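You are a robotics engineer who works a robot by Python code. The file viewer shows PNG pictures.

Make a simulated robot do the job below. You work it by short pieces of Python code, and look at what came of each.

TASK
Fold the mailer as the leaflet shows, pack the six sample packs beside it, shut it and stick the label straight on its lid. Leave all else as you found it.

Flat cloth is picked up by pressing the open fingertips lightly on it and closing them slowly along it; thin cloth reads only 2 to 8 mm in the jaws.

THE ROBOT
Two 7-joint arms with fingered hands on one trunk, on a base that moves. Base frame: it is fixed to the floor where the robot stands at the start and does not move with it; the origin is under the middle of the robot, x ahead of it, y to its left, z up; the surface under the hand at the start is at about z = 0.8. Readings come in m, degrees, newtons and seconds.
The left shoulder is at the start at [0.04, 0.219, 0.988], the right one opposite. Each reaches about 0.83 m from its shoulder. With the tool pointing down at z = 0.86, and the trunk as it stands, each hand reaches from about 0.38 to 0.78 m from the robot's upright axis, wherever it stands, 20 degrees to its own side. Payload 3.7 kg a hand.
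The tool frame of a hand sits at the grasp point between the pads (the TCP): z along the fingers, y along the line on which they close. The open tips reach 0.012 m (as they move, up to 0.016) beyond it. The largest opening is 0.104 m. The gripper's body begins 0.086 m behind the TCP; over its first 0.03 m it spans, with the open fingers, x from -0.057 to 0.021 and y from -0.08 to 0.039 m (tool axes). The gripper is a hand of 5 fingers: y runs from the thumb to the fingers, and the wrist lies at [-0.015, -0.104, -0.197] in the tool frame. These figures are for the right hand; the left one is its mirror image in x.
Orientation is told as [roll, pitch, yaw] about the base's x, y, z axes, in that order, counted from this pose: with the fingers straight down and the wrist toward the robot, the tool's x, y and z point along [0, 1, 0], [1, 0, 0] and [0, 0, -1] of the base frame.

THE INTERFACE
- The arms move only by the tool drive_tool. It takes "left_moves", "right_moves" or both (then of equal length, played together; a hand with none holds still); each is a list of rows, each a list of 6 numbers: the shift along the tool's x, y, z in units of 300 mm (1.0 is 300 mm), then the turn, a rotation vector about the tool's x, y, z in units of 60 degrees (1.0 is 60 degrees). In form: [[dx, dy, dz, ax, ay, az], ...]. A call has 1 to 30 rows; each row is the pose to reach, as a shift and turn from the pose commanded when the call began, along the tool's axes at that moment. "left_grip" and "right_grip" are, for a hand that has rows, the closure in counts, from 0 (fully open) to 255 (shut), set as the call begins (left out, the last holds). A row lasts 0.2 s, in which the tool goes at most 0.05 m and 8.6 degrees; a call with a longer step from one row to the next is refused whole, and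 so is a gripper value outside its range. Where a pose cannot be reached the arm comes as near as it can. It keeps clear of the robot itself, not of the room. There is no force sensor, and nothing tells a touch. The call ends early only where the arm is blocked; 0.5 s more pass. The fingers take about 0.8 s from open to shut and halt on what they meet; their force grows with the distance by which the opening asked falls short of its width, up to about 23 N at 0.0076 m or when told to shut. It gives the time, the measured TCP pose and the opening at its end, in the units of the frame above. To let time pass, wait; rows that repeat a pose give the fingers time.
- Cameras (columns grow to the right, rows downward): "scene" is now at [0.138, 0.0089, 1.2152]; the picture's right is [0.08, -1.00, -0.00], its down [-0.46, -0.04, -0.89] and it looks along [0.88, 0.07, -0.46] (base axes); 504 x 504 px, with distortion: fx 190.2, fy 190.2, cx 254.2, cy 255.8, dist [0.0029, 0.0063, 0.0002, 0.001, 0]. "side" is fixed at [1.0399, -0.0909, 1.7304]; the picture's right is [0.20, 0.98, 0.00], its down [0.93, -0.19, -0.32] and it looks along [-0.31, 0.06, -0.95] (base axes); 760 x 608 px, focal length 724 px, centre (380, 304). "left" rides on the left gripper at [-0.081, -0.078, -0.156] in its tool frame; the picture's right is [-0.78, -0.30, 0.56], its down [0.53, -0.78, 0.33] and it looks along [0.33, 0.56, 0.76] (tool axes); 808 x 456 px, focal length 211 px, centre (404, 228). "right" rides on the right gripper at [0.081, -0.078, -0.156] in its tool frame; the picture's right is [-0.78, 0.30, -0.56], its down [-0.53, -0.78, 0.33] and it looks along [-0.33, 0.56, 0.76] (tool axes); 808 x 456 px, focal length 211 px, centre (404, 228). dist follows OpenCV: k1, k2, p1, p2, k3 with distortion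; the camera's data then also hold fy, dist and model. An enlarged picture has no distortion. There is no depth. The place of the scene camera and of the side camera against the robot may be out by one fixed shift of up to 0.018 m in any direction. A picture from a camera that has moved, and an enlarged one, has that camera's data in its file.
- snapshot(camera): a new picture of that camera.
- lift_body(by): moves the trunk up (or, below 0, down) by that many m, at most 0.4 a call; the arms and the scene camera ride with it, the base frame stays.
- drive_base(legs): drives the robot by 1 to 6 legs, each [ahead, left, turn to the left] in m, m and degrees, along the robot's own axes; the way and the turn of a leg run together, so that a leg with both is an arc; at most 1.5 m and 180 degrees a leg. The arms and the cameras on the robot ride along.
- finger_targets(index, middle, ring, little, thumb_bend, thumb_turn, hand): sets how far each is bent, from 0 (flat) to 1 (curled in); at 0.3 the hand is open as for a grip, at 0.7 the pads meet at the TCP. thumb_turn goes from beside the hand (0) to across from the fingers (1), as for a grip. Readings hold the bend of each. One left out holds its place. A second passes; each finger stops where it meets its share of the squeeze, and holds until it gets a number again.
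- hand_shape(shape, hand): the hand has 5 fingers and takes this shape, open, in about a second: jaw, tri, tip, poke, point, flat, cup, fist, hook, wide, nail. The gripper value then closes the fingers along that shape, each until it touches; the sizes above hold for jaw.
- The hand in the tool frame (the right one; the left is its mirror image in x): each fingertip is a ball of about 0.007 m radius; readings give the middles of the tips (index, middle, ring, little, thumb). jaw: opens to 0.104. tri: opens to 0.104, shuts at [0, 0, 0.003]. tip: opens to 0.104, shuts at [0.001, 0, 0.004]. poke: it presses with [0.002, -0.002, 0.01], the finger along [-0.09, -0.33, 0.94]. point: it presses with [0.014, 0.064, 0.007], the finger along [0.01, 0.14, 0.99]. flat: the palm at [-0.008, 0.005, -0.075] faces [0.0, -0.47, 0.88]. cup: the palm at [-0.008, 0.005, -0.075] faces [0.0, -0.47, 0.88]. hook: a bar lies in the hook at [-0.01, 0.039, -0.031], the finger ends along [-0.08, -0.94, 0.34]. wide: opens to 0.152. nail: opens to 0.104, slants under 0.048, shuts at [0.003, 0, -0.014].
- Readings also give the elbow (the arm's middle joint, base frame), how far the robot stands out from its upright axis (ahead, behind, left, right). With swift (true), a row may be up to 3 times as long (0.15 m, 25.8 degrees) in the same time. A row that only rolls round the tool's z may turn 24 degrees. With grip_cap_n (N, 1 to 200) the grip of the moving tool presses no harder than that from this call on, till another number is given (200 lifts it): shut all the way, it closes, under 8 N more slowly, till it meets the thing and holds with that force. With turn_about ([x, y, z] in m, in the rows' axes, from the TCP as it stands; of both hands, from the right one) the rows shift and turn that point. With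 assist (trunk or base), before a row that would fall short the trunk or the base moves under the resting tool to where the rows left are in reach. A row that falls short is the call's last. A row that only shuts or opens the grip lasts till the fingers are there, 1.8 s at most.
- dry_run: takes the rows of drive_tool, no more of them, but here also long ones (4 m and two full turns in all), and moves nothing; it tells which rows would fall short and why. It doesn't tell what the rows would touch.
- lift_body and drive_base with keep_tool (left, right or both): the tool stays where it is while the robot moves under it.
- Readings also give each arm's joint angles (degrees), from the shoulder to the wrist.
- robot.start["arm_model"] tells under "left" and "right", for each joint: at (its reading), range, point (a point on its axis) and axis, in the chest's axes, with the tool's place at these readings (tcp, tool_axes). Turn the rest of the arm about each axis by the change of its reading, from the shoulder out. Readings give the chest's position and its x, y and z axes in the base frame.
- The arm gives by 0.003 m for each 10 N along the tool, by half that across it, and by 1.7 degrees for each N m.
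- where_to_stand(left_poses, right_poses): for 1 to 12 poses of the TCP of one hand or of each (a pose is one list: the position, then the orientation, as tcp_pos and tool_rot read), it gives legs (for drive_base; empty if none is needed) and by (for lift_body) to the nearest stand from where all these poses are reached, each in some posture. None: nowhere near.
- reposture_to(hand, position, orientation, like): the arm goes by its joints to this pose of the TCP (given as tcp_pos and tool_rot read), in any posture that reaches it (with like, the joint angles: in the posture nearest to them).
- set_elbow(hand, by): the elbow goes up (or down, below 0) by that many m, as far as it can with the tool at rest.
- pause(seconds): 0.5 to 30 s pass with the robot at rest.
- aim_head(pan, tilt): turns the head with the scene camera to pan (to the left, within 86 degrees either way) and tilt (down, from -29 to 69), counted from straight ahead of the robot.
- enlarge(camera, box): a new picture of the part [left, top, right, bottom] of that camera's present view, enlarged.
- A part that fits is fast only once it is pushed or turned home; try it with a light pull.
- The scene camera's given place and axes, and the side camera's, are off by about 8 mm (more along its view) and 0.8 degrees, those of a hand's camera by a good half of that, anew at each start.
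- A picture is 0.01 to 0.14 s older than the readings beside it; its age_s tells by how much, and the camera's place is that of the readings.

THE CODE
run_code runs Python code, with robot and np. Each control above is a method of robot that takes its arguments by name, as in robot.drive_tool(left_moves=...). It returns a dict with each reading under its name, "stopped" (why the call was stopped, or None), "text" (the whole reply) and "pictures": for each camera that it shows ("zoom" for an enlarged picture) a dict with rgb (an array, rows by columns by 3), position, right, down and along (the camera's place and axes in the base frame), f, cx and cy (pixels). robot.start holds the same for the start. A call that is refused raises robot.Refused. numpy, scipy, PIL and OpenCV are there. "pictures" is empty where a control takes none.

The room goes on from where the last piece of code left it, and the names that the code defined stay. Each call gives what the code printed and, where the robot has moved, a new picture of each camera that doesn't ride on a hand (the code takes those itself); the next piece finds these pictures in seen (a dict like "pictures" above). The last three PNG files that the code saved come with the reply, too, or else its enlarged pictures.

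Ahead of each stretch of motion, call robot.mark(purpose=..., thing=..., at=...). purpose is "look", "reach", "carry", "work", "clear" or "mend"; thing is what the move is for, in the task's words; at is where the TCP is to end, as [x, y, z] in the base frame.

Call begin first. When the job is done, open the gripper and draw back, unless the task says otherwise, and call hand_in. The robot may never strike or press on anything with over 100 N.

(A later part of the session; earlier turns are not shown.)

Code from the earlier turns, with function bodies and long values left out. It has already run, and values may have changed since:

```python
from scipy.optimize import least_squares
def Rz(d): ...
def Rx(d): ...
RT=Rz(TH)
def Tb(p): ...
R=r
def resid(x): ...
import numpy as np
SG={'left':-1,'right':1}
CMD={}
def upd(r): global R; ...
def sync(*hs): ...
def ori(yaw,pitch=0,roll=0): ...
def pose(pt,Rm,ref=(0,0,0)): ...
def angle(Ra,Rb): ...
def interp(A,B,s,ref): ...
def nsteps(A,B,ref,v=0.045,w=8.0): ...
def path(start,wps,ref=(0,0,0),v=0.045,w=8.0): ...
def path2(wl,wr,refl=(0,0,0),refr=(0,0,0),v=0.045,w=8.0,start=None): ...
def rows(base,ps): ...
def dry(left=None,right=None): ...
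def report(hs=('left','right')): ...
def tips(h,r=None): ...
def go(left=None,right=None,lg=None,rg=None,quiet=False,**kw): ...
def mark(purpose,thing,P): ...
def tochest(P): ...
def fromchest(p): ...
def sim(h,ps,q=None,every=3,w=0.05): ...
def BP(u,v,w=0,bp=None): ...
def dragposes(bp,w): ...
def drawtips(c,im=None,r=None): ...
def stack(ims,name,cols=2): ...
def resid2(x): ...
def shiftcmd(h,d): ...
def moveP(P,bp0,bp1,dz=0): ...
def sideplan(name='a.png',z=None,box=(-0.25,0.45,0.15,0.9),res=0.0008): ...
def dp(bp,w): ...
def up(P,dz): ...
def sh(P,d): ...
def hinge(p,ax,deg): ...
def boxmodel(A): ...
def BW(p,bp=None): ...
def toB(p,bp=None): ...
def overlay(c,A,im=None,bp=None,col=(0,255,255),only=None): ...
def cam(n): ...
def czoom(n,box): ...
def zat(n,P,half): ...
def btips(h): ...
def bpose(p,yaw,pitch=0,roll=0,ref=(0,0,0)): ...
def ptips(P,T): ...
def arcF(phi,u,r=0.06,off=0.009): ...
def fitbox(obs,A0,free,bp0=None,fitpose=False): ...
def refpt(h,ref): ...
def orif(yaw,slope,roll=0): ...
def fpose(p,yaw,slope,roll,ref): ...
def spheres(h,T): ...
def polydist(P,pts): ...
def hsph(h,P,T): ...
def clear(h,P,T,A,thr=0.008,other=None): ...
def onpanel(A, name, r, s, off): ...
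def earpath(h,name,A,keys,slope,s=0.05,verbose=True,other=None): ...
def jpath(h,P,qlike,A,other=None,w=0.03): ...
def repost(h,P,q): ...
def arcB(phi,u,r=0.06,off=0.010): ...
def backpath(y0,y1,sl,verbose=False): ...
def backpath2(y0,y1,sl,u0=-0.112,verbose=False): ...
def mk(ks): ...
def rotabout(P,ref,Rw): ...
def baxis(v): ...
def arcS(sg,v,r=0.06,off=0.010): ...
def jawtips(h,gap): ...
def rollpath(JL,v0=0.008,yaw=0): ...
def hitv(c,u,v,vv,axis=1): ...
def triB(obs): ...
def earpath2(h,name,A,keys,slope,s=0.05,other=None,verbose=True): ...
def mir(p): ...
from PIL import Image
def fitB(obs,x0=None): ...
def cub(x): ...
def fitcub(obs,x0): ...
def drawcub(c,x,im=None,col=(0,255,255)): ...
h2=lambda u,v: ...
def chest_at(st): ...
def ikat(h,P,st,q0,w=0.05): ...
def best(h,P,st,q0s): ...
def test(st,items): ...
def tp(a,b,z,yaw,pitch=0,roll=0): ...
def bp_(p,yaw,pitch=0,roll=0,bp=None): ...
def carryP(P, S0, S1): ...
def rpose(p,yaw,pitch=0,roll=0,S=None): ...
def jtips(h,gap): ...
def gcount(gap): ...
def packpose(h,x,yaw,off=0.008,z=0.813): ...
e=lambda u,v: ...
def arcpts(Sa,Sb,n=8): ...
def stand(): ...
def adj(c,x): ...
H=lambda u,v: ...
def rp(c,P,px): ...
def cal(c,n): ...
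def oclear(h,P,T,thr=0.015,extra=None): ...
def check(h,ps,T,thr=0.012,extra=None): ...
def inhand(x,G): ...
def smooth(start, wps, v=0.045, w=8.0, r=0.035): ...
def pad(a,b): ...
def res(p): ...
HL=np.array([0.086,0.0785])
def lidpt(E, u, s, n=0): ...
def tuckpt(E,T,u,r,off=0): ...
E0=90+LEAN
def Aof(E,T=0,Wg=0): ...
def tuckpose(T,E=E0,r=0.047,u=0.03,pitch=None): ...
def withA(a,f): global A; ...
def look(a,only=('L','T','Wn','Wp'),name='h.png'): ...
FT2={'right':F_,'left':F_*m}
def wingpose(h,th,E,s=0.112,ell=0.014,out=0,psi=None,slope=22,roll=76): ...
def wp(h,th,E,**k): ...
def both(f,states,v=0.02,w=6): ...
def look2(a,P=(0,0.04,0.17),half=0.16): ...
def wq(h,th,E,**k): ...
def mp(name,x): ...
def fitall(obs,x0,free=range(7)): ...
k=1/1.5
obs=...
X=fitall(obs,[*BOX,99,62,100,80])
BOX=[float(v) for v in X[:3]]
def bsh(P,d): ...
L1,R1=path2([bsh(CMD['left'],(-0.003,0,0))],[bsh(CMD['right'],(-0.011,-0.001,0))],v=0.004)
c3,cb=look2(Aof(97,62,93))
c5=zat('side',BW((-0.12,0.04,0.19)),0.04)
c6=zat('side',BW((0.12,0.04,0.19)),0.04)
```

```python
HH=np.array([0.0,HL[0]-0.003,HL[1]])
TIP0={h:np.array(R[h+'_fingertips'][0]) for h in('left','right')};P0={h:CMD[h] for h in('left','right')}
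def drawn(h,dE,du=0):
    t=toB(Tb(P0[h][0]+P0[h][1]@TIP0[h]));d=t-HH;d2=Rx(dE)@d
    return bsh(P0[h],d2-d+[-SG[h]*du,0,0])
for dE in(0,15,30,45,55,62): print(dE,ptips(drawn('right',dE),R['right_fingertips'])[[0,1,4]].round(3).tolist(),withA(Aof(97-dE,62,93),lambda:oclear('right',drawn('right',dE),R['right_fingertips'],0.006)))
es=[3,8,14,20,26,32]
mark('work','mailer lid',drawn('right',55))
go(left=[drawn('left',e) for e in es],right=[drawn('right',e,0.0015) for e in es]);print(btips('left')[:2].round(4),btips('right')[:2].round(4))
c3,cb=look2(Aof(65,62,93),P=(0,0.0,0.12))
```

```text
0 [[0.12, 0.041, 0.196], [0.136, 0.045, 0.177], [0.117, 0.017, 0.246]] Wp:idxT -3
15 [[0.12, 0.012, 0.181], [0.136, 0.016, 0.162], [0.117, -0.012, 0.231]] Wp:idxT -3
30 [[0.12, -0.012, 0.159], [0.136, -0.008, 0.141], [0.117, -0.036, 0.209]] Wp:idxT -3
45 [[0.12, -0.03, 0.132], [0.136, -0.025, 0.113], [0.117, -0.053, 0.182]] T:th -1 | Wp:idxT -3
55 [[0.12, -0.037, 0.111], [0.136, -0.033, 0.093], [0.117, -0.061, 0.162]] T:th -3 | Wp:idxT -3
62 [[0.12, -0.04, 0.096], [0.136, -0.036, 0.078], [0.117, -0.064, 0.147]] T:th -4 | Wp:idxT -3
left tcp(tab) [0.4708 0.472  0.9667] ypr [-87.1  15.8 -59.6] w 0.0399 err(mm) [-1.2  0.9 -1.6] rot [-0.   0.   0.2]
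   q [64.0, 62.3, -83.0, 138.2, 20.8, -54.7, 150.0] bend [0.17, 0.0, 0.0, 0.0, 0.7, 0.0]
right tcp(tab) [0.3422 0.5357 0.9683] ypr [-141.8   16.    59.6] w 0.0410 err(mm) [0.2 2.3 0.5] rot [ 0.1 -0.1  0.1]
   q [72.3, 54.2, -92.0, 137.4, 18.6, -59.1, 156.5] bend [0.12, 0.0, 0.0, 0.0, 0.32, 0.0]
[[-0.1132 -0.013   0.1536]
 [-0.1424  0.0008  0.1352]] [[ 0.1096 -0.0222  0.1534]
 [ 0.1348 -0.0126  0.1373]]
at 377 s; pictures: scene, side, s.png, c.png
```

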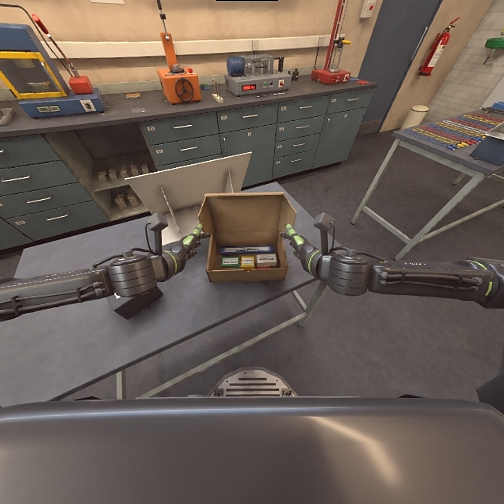

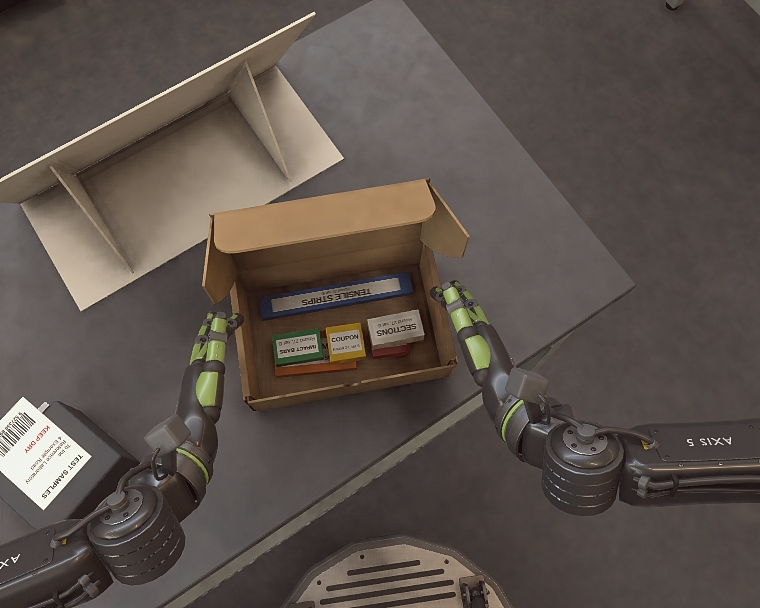

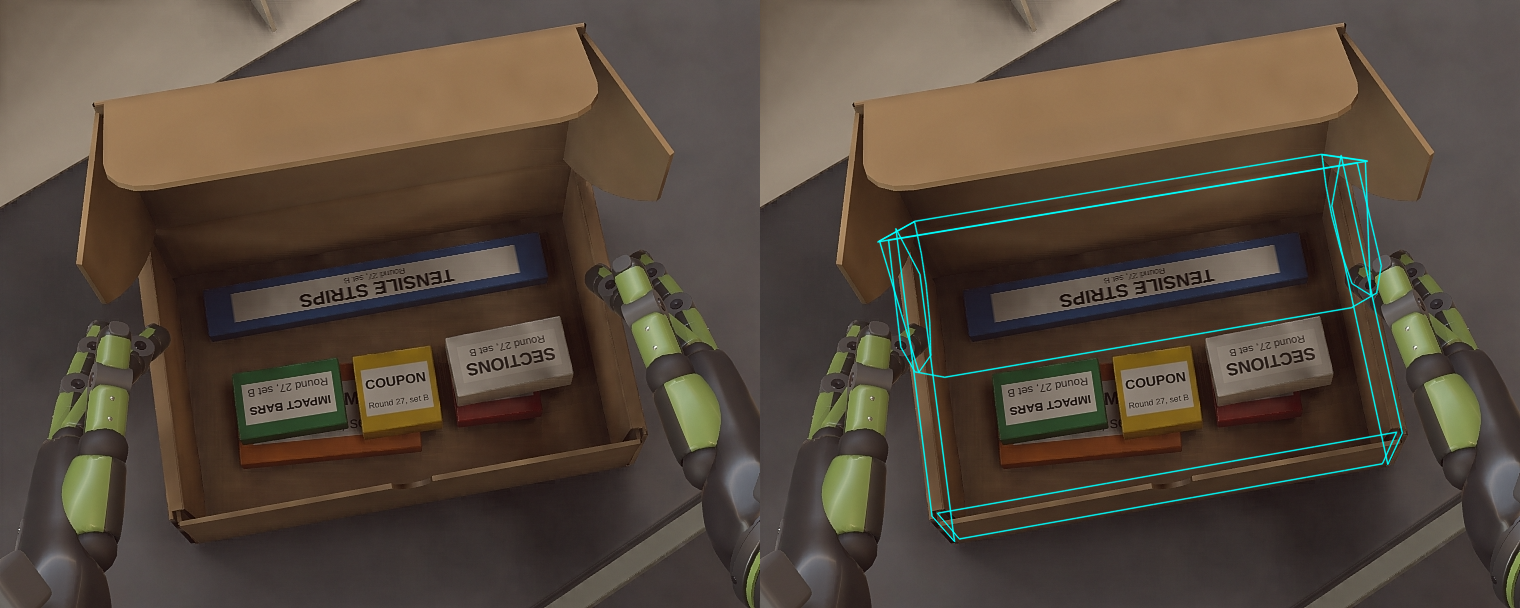

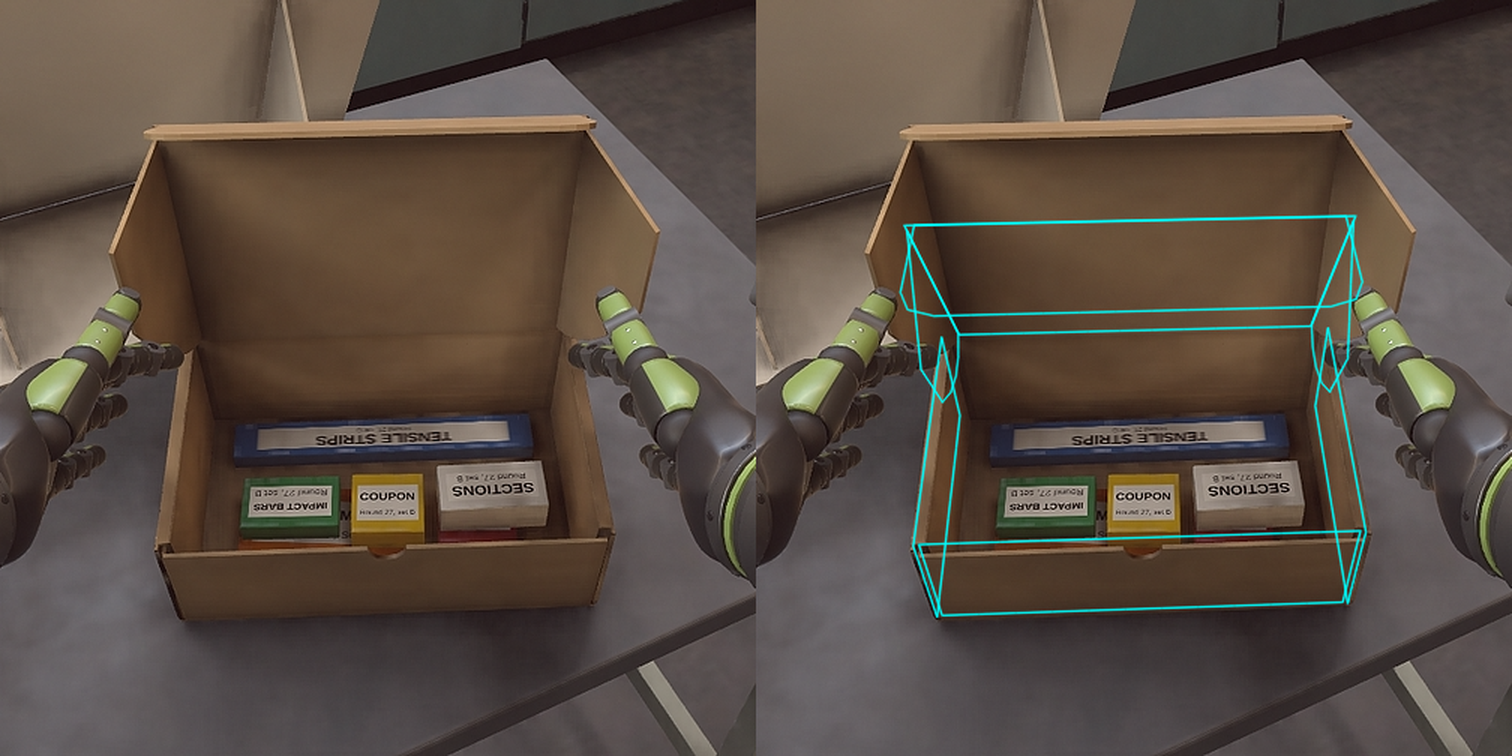

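```python
obs=[(c3,(94,104),'Kn'),(c3,(584,24),'Kp'),(c3,(673,153),'Wp'),(c3,(661,199),'Vp'),(c3,(104,302),'Vn'),(c3,(79,262),'Wn'),(c3,(646,430),'Fp'),(c3,(172,512),'Fn'),(c3,(192,542),'fn'),(c3,(636,463),'fp'),
(cb,(110*k,252*k),'Wn'),(cb,(657*k,232*k),'Wp'),(cb,(155*k,543*k),'Fn'),(cb,(614*k,531*k),'Fp')]
X=fitall(obs,[*BOX,90,62,60,60]);BOX=[float(v) for v in X[:3]]
DV=-0.004
def lidR(E):
    e=np.radians(E);return np.array([1,0,0.]),np.array([0,-np.cos(e),np.sin(e)]),np.array([0,-np.sin(e),-np.cos(e)])
def BR(x,y,z): return RT@Rz(BOX[2])@np.array([x,y,z]).T
def side(h,th,E,out=0,d=0.044,s=0.112,dl=28,sig=20,gap=0.049,back=0):
    sg=SG[h];U,S_,N=lidR(E);U=U*sg;t=np.radians(th);de=np.radians(dl);si=np.radians(sig)
    y=-N*np.cos(de)-U*np.sin(de);z0=-U*np.cos(de)+N*np.sin(de);z=z0*np.cos(si)-S_*np.sin(si);x=np.cross(y,z)
    tip=np.array([0.1175,0])+d*np.array([np.cos(t),np.sin(t)])+0.009*np.array([np.sin(t),-np.cos(t)])
    return pose(BP(*(lidpt(E,sg*(tip[0]+out),s,tip[1]-back)+[0,DV,0])),BR(x,y,z),jtips(h,gap)[4])
E1=X[3]
st=[(58,E1,0.06),(58,E1,0.01),(58,E1),(75,E1),(96,E1),(96,75),(96,60),(96,45),(96,33)]
for x in st:
    for h in('right','left'):
        P=side(h,*x);print(x,h,withA(Aof(x[1],62,x[0]),lambda:oclear(h,P,jtips(h,0.049),0.012)))
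def outpath(h):
    sg=SG[h];return smooth(CMD[h],[bsh(CMD[h],(sg*0.06,-0.005,0.005)),side(h,58,E1,0.075)],r=0.03)
for h in('left','right'):
    ps=outpath(h);withA(Aof(E1,62,60),lambda:check(h,ps,R[h+'_fingertips'],0.015));q=sim(h,ps,every=3);print('-');q=sim(h,path(ps[-1],[side(h,*x) for x in st]),q=q,every=3)
```

```text
res [ 0.6 -0.2  1.   0.5 -0.   0.6 -1.7 -1.4 -0.3 -1.6 -0.4  0.6  0.1  0.1
 -0.7  1.8  3.5 -1.  -5.5  0.5  0.9 -0.3  1.2  0.5  0.9  1.8 -0.  -0.7]
[   0.3663    0.4257 -202.729    88.315    62.       71.1767   60.7171]
(58, np.float64(88.31497484144091), 0.06) right 
(58, np.float64(88.31497484144091), 0.06) left 
(58, np.float64(88.31497484144091), 0.01) right Wp:thT 6
(58, np.float64(88.31497484144091), 0.01) left Wn:thT 6
(58, np.float64(88.31497484144091)) right L:idxT 10 | Wp:thT -2
(58, np.float64(88.31497484144091)) left L:idxT 10 | Wn:thT -2
(75, np.float64(88.31497484144091)) right L:idxT 2 | Wp:thT -1
(75, np.float64(88.31497484144091)) left L:idxT 2 | Wn:thT -1
(96, np.float64(88.31497484144091)) right L:idxT -2 | Wp:thT 0
(96, np.float64(88.31497484144091)) left L:idxT -2 | Wn:thT 0
(96, 75) right L:idxT -2 | Wp:thT 0
(96, 75) left L:idxT -2 | Wn:thT 0
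(96, 60) right L:idxT -1 | Wp:thT 0
(96, 60) left L:idxT -1 | Wn:thT 0
(96, 45) right L:idxT 0 | Wp:thT 0
(96, 45) left L:idxT 0 | Wn:thT 0
(96, 33) right L:idxT 1 | Wp:thT 0
(96, 33) left L:idxT 1 | Wn:thT 0
0 [ 63.  73. -81. 138.  26. -45. 144.] elbow [0.98 0.55 1.12] wrist [0.69 0.54 1.08] 
3 [ 71.  73. -87. 108. 121. -18.  38.] elbow [0.98 0.55 1.13] wrist [0.74 0.4  1.07] 
6 [ 60.  50. -58.  63. 141. -62.  -5.] elbow [0.88 0.5  1.07] wrist [0.74 0.24 1.05] 
7 [ 66.  38. -55.  37. 138. -81. -15.] elbow [0.82 0.48 1.07] wrist [0.73 0.19 1.05] 
-
0 [ 65.  37. -52.  41. 135. -79. -13.] elbow [0.81 0.48 1.07] wrist [0.72 0.2  1.05] 
3 [ 61.  34. -46.  50. 128. -72.  -6.] elbow [0.8  0.48 1.04] wrist [0.66 0.22 1.05] 
6 [ 52.  36. -40.  65. 122. -65.  -5.] elbow [0.82 0.5  1.02] wrist [0.65 0.26 1.04] 
9 [ 37.  38. -28.  81. 120. -57. -23.] elbow [0.86 0.54 0.97] wrist [0.67 0.31 1.02] 
12 [ 23.  34. -17.  88. 118. -57. -47.] elbow [0.86 0.59 0.93] wrist [0.69 0.35 0.97] 
13 [ 20.  32. -14.  88. 118. -58. -55.] elbow [0.86 0.6  0.92] wrist [0.69 0.36 0.96] 
   right 2 [ 0.145 -0.053  0.175] Wp:idxT 12
0 [ 71.  64. -89. 138.  22. -51. 151.] elbow [0.05 0.94 1.11] wrist [0.25 0.74 1.08] 
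3 [  92.   67. -112.  112.  105.   -8.   61.] elbow [0.04 0.95 1.16] wrist [0.12 0.69 1.07] 
6 [ 62.  50. -64.  72. 140. -52.   2.] elbow [0.07 0.88 1.07] wrist [0.01 0.6  1.05] 
8 [ 76.  21. -53.   7. 130. -94. -25.] elbow [0.14 0.73 1.1 ] wrist [-0.05  0.53  1.05] 
-
0 [ 72.  24. -49.  20. 129. -88. -19.] elbow [0.13 0.75 1.09] wrist [-0.04  0.52  1.05] 
3 [ 65.  24. -44.  37. 123. -79. -10.] elbow [0.14 0.76 1.05] wrist [0.01 0.5  1.05] 
6 [ 56.  28. -39.  57. 119. -70.  -7.] elbow [0.13 0.8  1.02] wrist [0.05 0.51 1.04] 
9 [ 41.  31. -29.  75. 116. -63. -24.] elbow [0.13 0.85 0.97] wrist [0.07 0.57 1.02] 
12 [ 29.  29. -19.  82. 116. -62. -48.] elbow [0.16 0.89 0.93] wrist [0.09 0.6  0.97] 
13 [ 25.  27. -16.  83. 116. -63. -55.] elbow [0.17 0.89 0.92] wrist [0.09 0.61 0.96]
at 377 s; pictures: none, as the robot has not moved
```

```python
def sd(h,th,E,out=0,**k): 
    k.setdefault('sig',32);k.setdefault('dl',24);k.setdefault('gap',0.048);return side(h,th,E,out,**k)
def AW(E,Wn,Wp):
    a=Aof(E,62,0);a.update(Wn=Wn,Wp=Wp);return a
st=[(60,E1,0.008),(75,E1),(96,E1),(96,75),(96,60),(96,45),(96,33)]
def outpath(h):
    sg=SG[h];Pm=sd(h,60,E1,0.06,back=-0.045);Rm=orif(90+sg*25,45,sg*72)
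    return smooth(CMD[h],[(bsh(CMD[h],(sg*0.075,0.0,0.02))[0],orif(90+sg*10,40,sg*70)),(Pm[0],Rm),sd(h,60,E1,0.035),sd(h,60,E1,0.008)],r=0.03)
for h in('left','right'):
    print(h,'here open:',withA(AW(E1,66,60),lambda:oclear(h,CMD[h],jtips(h,0.104),0.02)))
    ps=outpath(h);withA(AW(E1,66,60),lambda:check(h,ps,jtips(h,0.048),0.012));q=sim(h,ps,every=2);print('-');q=sim(h,path(ps[-1],[sd(h,*x) for x in st]),q=q,every=3)
for x in st: print(x,withA(Aof(x[1],62,x[0]),lambda:oclear('right',sd('right',*x),jtips('right',0.048),0.012)),ptips(sd('right',*x),jtips('right',0.048))[[0,1,4]].round(3).tolist())
```

```text
left here open: 
   left 9 [-0.144  0.075  0.192] L:idxT 12 | Wn:thT 10
0 [ 72.  72. -83. 134.  46. -44. 132.] elbow [0.97 0.54 1.13] wrist [0.68 0.52 1.11] 
2 [ 80.  70. -83. 111.  95. -45.  82.] elbow [0.97 0.54 1.15] wrist [0.71 0.4  1.14] 
4 [ 76.  59. -77.  86. 113. -53.  49.] elbow [0.92 0.5  1.13] wrist [0.7  0.3  1.13] 
6 [ 70.  54. -68.  77. 121. -54.  25.] elbow [0.9  0.49 1.1 ] wrist [0.7  0.27 1.11] 
8 [ 65.  47. -59.  66. 125. -60.   3.] elbow [0.86 0.49 1.08] wrist [0.69 0.25 1.09] 
9 [ 64.  42. -56.  64. 124. -61.  -1.] elbow [0.84 0.48 1.07] wrist [0.67 0.25 1.09] 
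-
0 [ 63.  42. -55.  64. 123. -61.  -0.] elbow [0.84 0.48 1.07] wrist [0.67 0.25 1.09] 
3 [ 57.  44. -51.  78. 117. -52.   2.] elbow [0.86 0.5  1.04] wrist [0.65 0.29 1.08] 
6 [ 39.  49. -39.  94. 115. -38. -17.] elbow [0.9  0.54 1.01] wrist [0.68 0.35 1.04] 
9 [ 19.  43. -23. 100. 118. -35. -48.] elbow [0.91 0.6  0.95] wrist [0.69 0.4  0.98] 
10 [ 14.  39. -18. 100. 119. -38. -58.] elbow [0.9  0.62 0.93] wrist [0.7  0.41 0.96] 
right here open: 
   right 10 [0.144 0.075 0.192] L:idxT 12 | Wp:thT 5
0 [ 78.  63. -92. 134.  39. -46. 141.] elbow [0.04 0.93 1.13] wrist [0.24 0.72 1.1 ] 
2 [ 88.  66. -94. 115.  90. -40.  90.] elbow [0.04 0.95 1.16] wrist [0.14 0.67 1.13] 
4 [ 84.  55. -86.  85. 115. -52.  54.] elbow [0.05 0.89 1.15] wrist [0.06 0.59 1.14] 
6 [ 77.  49. -76.  73. 122. -56.  30.] elbow [0.06 0.86 1.12] wrist [0.03 0.57 1.12] 
8 [ 71.  43. -66.  63. 125. -61.   9.] elbow [0.08 0.83 1.09] wrist [0.01 0.55 1.1 ] 
10 [ 68.  34. -59.  55. 125. -65.  -5.] elbow [0.1  0.8  1.07] wrist [0.03 0.52 1.09] 
-
0 [ 67.  34. -57.  55. 124. -65.  -4.] elbow [0.1  0.8  1.07] wrist [0.03 0.52 1.09] 
3 [ 60.  37. -52.  71. 117. -56.  -2.] elbow [0.1  0.82 1.05] wrist [0.07 0.53 1.08] 
6 [ 43.  43. -41.  89. 115. -43. -19.] elbow [0.1  0.89 1.  ] wrist [0.1  0.6  1.04] 
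9 [ 24.  38. -26.  95. 117. -40. -49.] elbow [0.14 0.93 0.94] wrist [0.12 0.64 0.98] 
10 [ 20.  35. -22.  95. 118. -42. -58.] elbow [0.15 0.94 0.92] wrist [0.12 0.65 0.96] 
(60, np.float64(88.31497484144091), 0.008) L:idxT 12 | Wp:thT 5 [[0.126, 0.101, 0.196], [0.134, 0.105, 0.181], [0.155, 0.045, 0.189]]
(75, np.float64(88.31497484144091)) L:idxT 3 | Wp:thT -1 [[0.108, 0.094, 0.195], [0.116, 0.098, 0.181], [0.138, 0.039, 0.189]]
(96, np.float64(88.31497484144091)) L:idxT -1 | Wp:thT 0 [[0.093, 0.09, 0.195], [0.1, 0.094, 0.181], [0.122, 0.034, 0.189]]
(96, 75) L:idxT -1 | Wp:thT 0 [[0.093, 0.063, 0.194], [0.1, 0.07, 0.181], [0.122, 0.01, 0.175]]
(96, 60) L:idxT 0 | Wp:thT 0 [[0.093, 0.033, 0.185], [0.1, 0.044, 0.174], [0.122, -0.013, 0.153]]
(96, 45) L:idxT 1 | Wp:thT 0 [[0.093, 0.008, 0.169], [0.1, 0.02, 0.161], [0.122, -0.029, 0.126]]
(96, 33) L:idxT 2 | Wp:thT 0 [[0.093, -0.01, 0.151], [0.1, 0.005, 0.146], [0.122, -0.036, 0.102]]
at 377 s; pictures: none, as the robot has not moved
```

```python
mark('mend','mailer lid wings',sd('right',60,E1))
for h in('left','right'): upd(robot.hand_shape(shape='jaw',hand=h))
pl,pr=pad(outpath('left'),outpath('right'))
go(left=pl,right=pr,lg=gcount(0.048),rg=gcount(0.048));print(btips('left')[[0,1,4]].round(4),btips('right')[[0,1,4]].round(4))
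c3,cb=look2(AW(E1,66,60),P=(0,0.04,0.17),half=0.19)
```

```text
left tcp(tab) [0.4696 0.301  0.9954] ypr [-136.6   -1.4  -57.1] w 0.0482 err(mm) [-0.7  0.4  0.7] rot [-0.1 -0.2  0.1]
   q [68.3, 44.9, -64.6, 65.3, 130.7, -57.2, -2.4] bend [0.52, 0.51, 0.51, 0.52, 0.5, 1.0]
right tcp(tab) [0.2041 0.4122 0.994 ] ypr [-88.6  -1.3  57.3] w 0.0482 err(mm) [-0.1  0.1 -0.7] rot [0.2 0.  0.1]
   q [73.4, 37.1, -71.2, 56.4, 135.8, -60.2, -7.7] bend [0.52, 0.51, 0.52, 0.51, 0.51, 1.0]
[[-0.1242  0.1005  0.196 ]
 [-0.1339  0.1047  0.1818]
 [-0.1536  0.0445  0.1902]] [[0.126  0.1006 0.1944]
 [0.1341 0.105  0.1805]
 [0.1548 0.045  0.1882]]
at 382 s; pictures: scene, side, s.png, c.png
```

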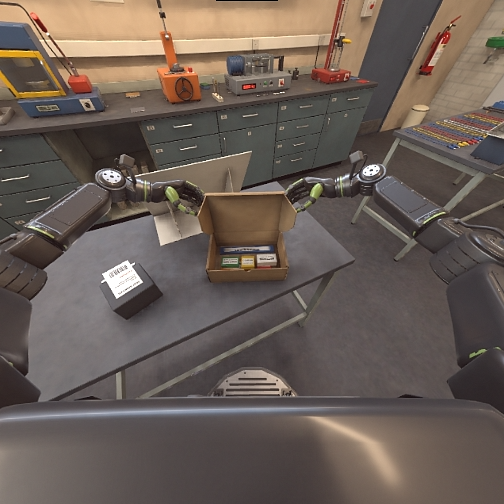

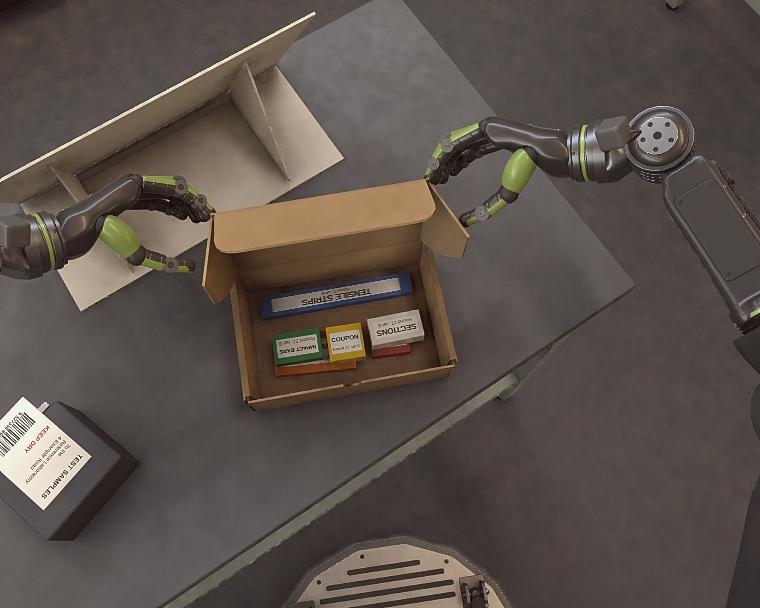

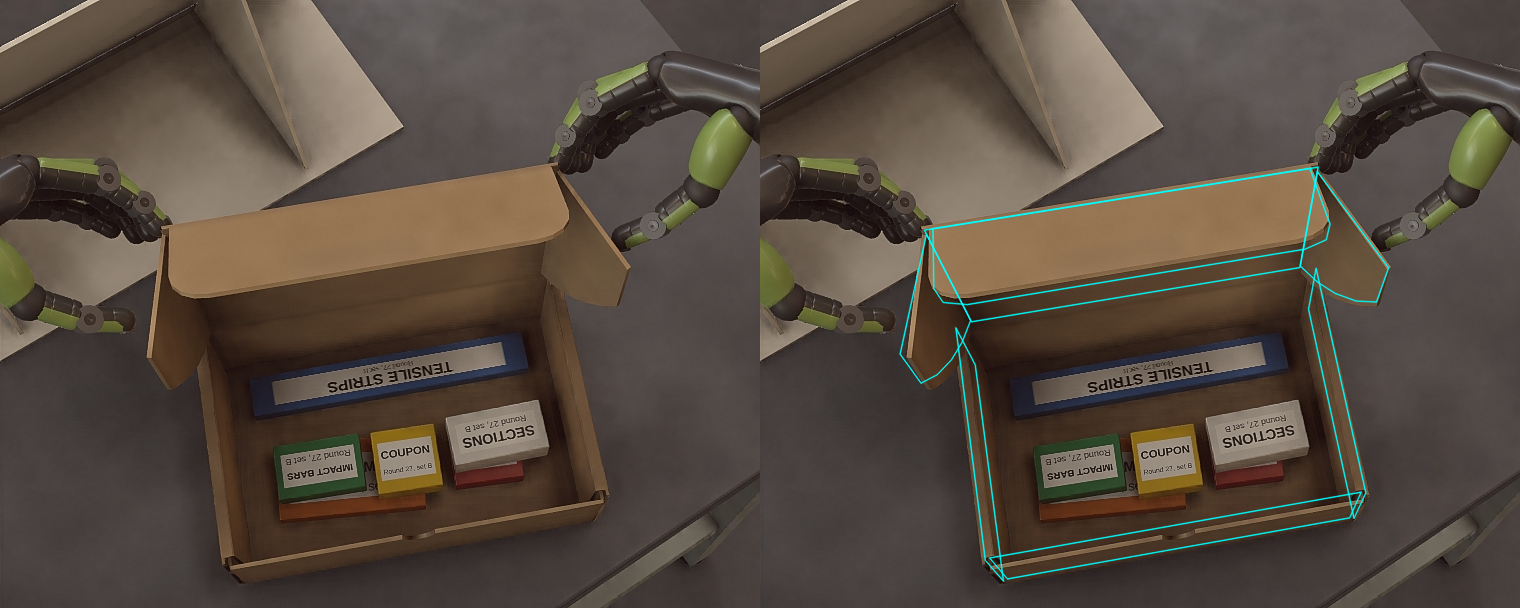

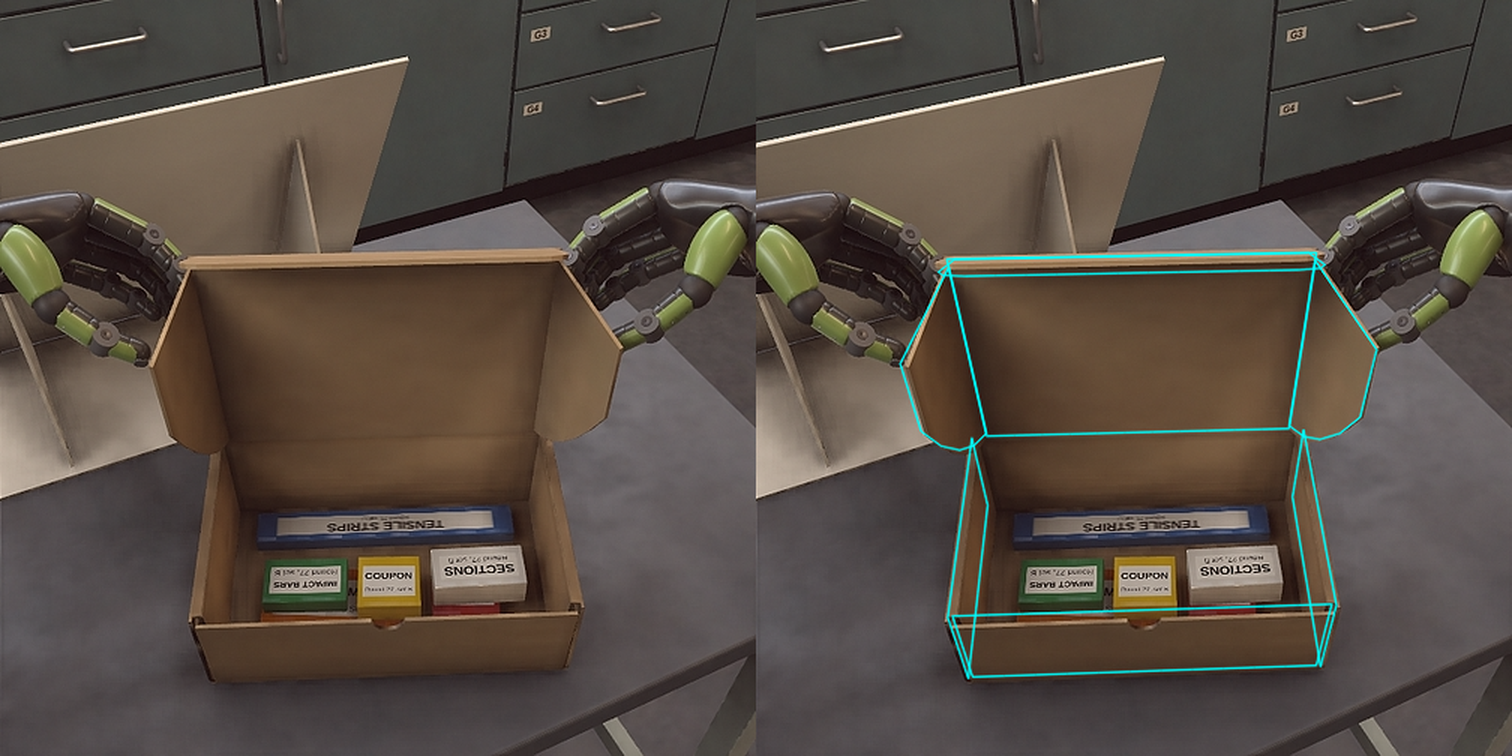

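```python
def both2(states,v=0.012,w=6):
    return path2([sd('left',*x) for x in states],[sd('right',*x) for x in states],jtips('left',0.048)[4],jtips('right',0.048)[4],v=v,w=w)
mark('work','mailer lid wings',sd('right',95,80))
L1,R1=both2([(64,E1),(78,E1+1),(95,E1+1),(95,82)])
go(left=L1,right=R1);print(btips('left')[[0,1,4]].round(4),btips('right')[[0,1,4]].round(4))
c3,cb=look2(AW(82,95,95),P=(0,0.04,0.15),half=0.17)
```

```text
left tcp(tab) [0.4498 0.334  0.9924] ypr [-137.1   -7.2  -54.6] w 0.0477 err(mm) [ 0.7 -0.7  0.7] rot [-0.  -0.2 -0.1]
   q [64.4, 48.0, -64.5, 78.2, 128.1, -46.5, -2.4] bend [0.52, 0.51, 0.51, 0.52, 0.52, 1.0]
right tcp(tab) [0.2417 0.4216 0.9928] ypr [-88.2  -7.2  54.6] w 0.0482 err(mm) [-1.6  0.6  1.1] rot [0.1 0.1 0.3]
   q [69.1, 41.2, -69.7, 71.1, 132.4, -49.3, -7.3] bend [0.52, 0.51, 0.52, 0.51, 0.51, 1.0]
[[-0.0931  0.0771  0.1958]
 [-0.1028  0.0828  0.1822]
 [-0.1228  0.0221  0.1838]] [[0.0949 0.0767 0.196 ]
 [0.103  0.0827 0.1827]
 [0.1242 0.0204 0.1834]]
at 384 s; pictures: scene, side, s.png, c.png
```

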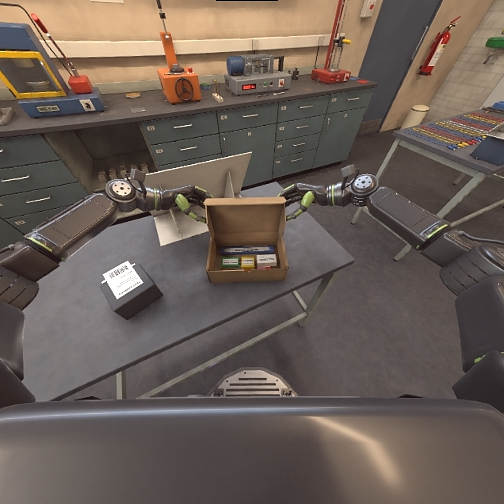

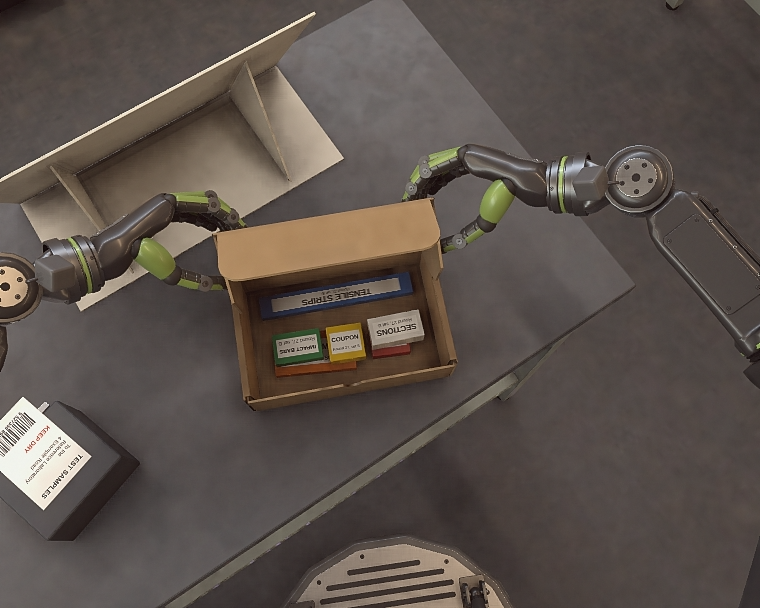

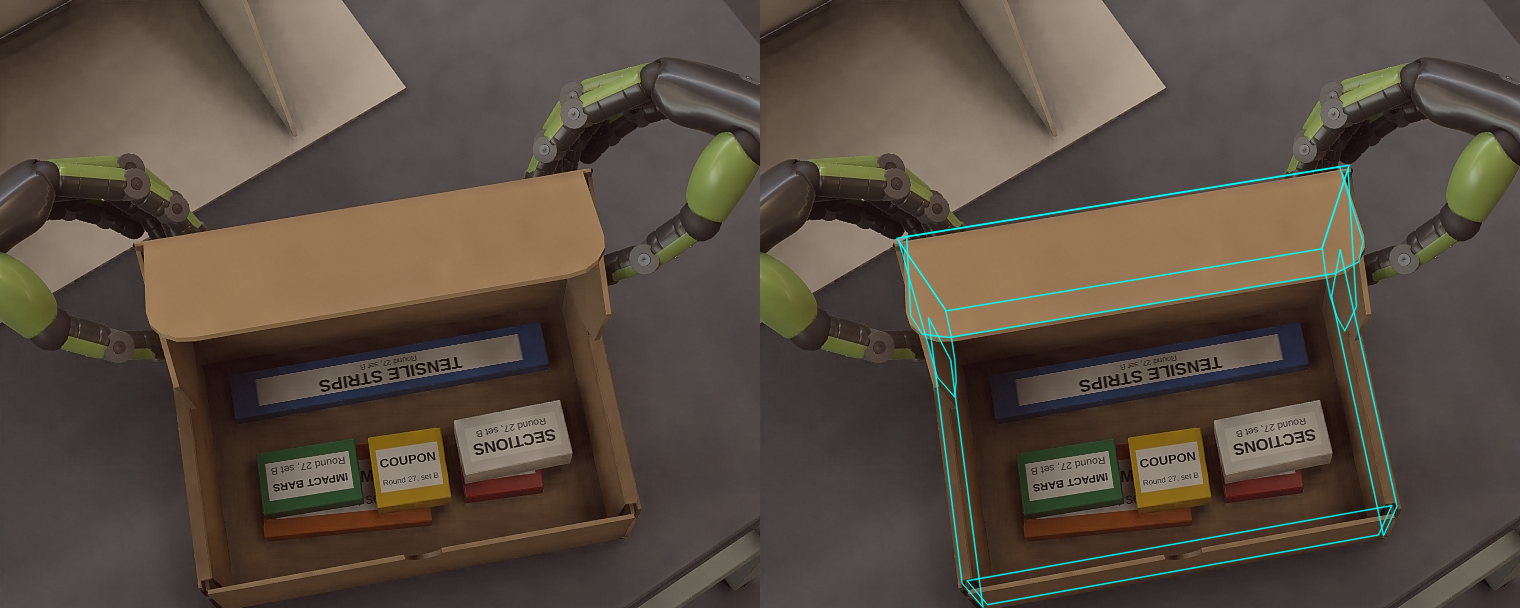

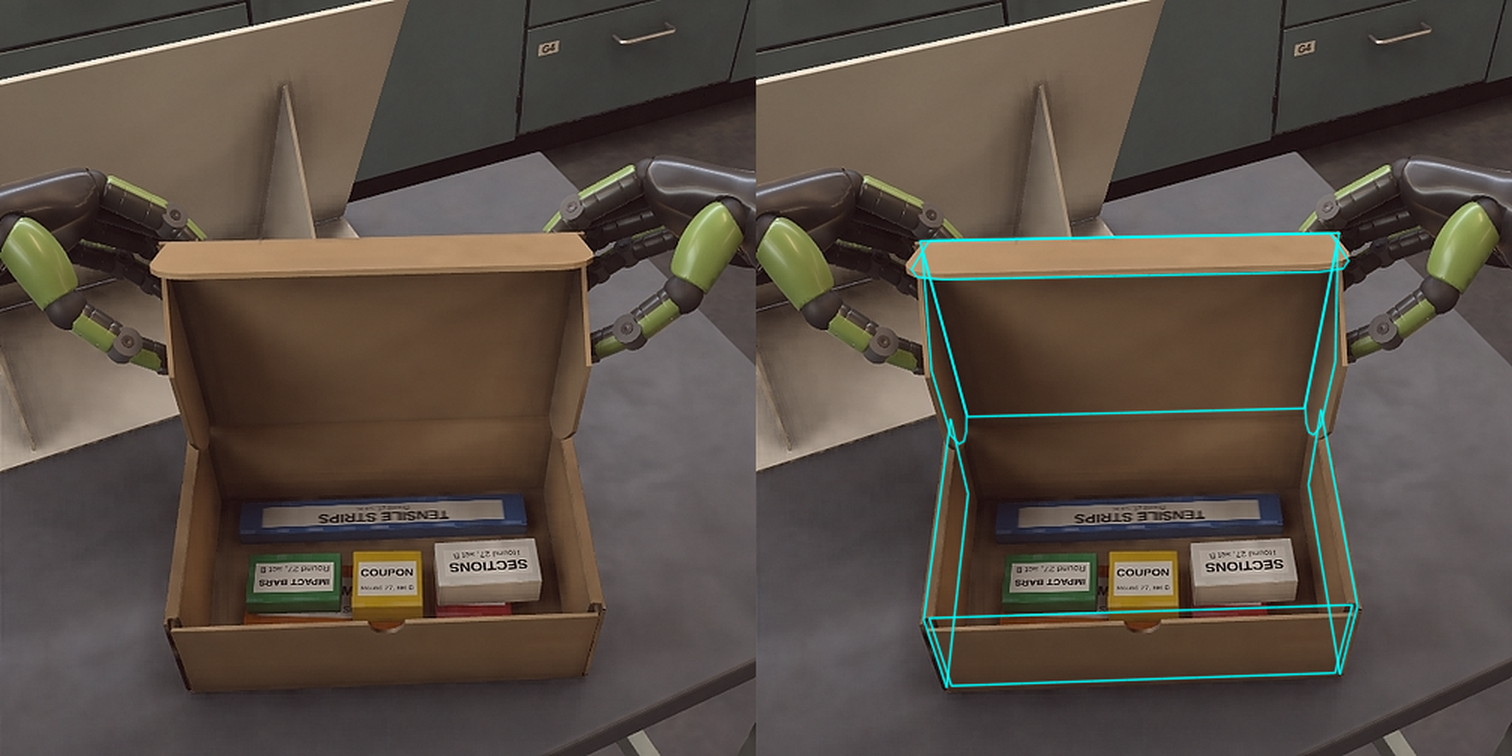

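```python
mark('work','mailer lid',sd('right',98,33))
L1,R1=both2([(98,80),(98,70),(98,58)],v=0.014)
go(left=L1,right=R1);print(btips('left')[[0,1,4]].round(4),btips('right')[[0,1,4]].round(4))
c3,cb=look2(AW(58,93,93),P=(0,0.0,0.12),half=0.17)
```

```text
left tcp(tab) [0.4638 0.3733 0.971 ] ypr [-140.5  -29.1  -43.3] w 0.0487 err(mm) [ 0.4 -1.5  1.2] rot [-0.4 -0.1  0.1]
   q [47.3, 55.5, -54.8, 96.5, 129.5, -28.6, -27.2] bend [0.51, 0.51, 0.51, 0.52, 0.51, 1.0]
right tcp(tab) [0.2601 0.4602 0.9702] ypr [-85.1 -28.8  43.7] w 0.0485 err(mm) [-1.7  1.   0.4] rot [ 0.2  0.  -0.1]
   q [53.3, 50.1, -60.3, 91.0, 132.8, -32.0, -30.2] bend [0.51, 0.51, 0.52, 0.51, 0.51, 1.0]
[[-0.0911  0.0317  0.1849]
 [-0.1006  0.0416  0.174 ]
 [-0.1204 -0.0145  0.1505]] [[ 0.0925  0.0303  0.184 ]
 [ 0.101   0.0403  0.1732]
 [ 0.1223 -0.0154  0.1507]]
at 385 s; pictures: scene, side, s.png, c.png
```

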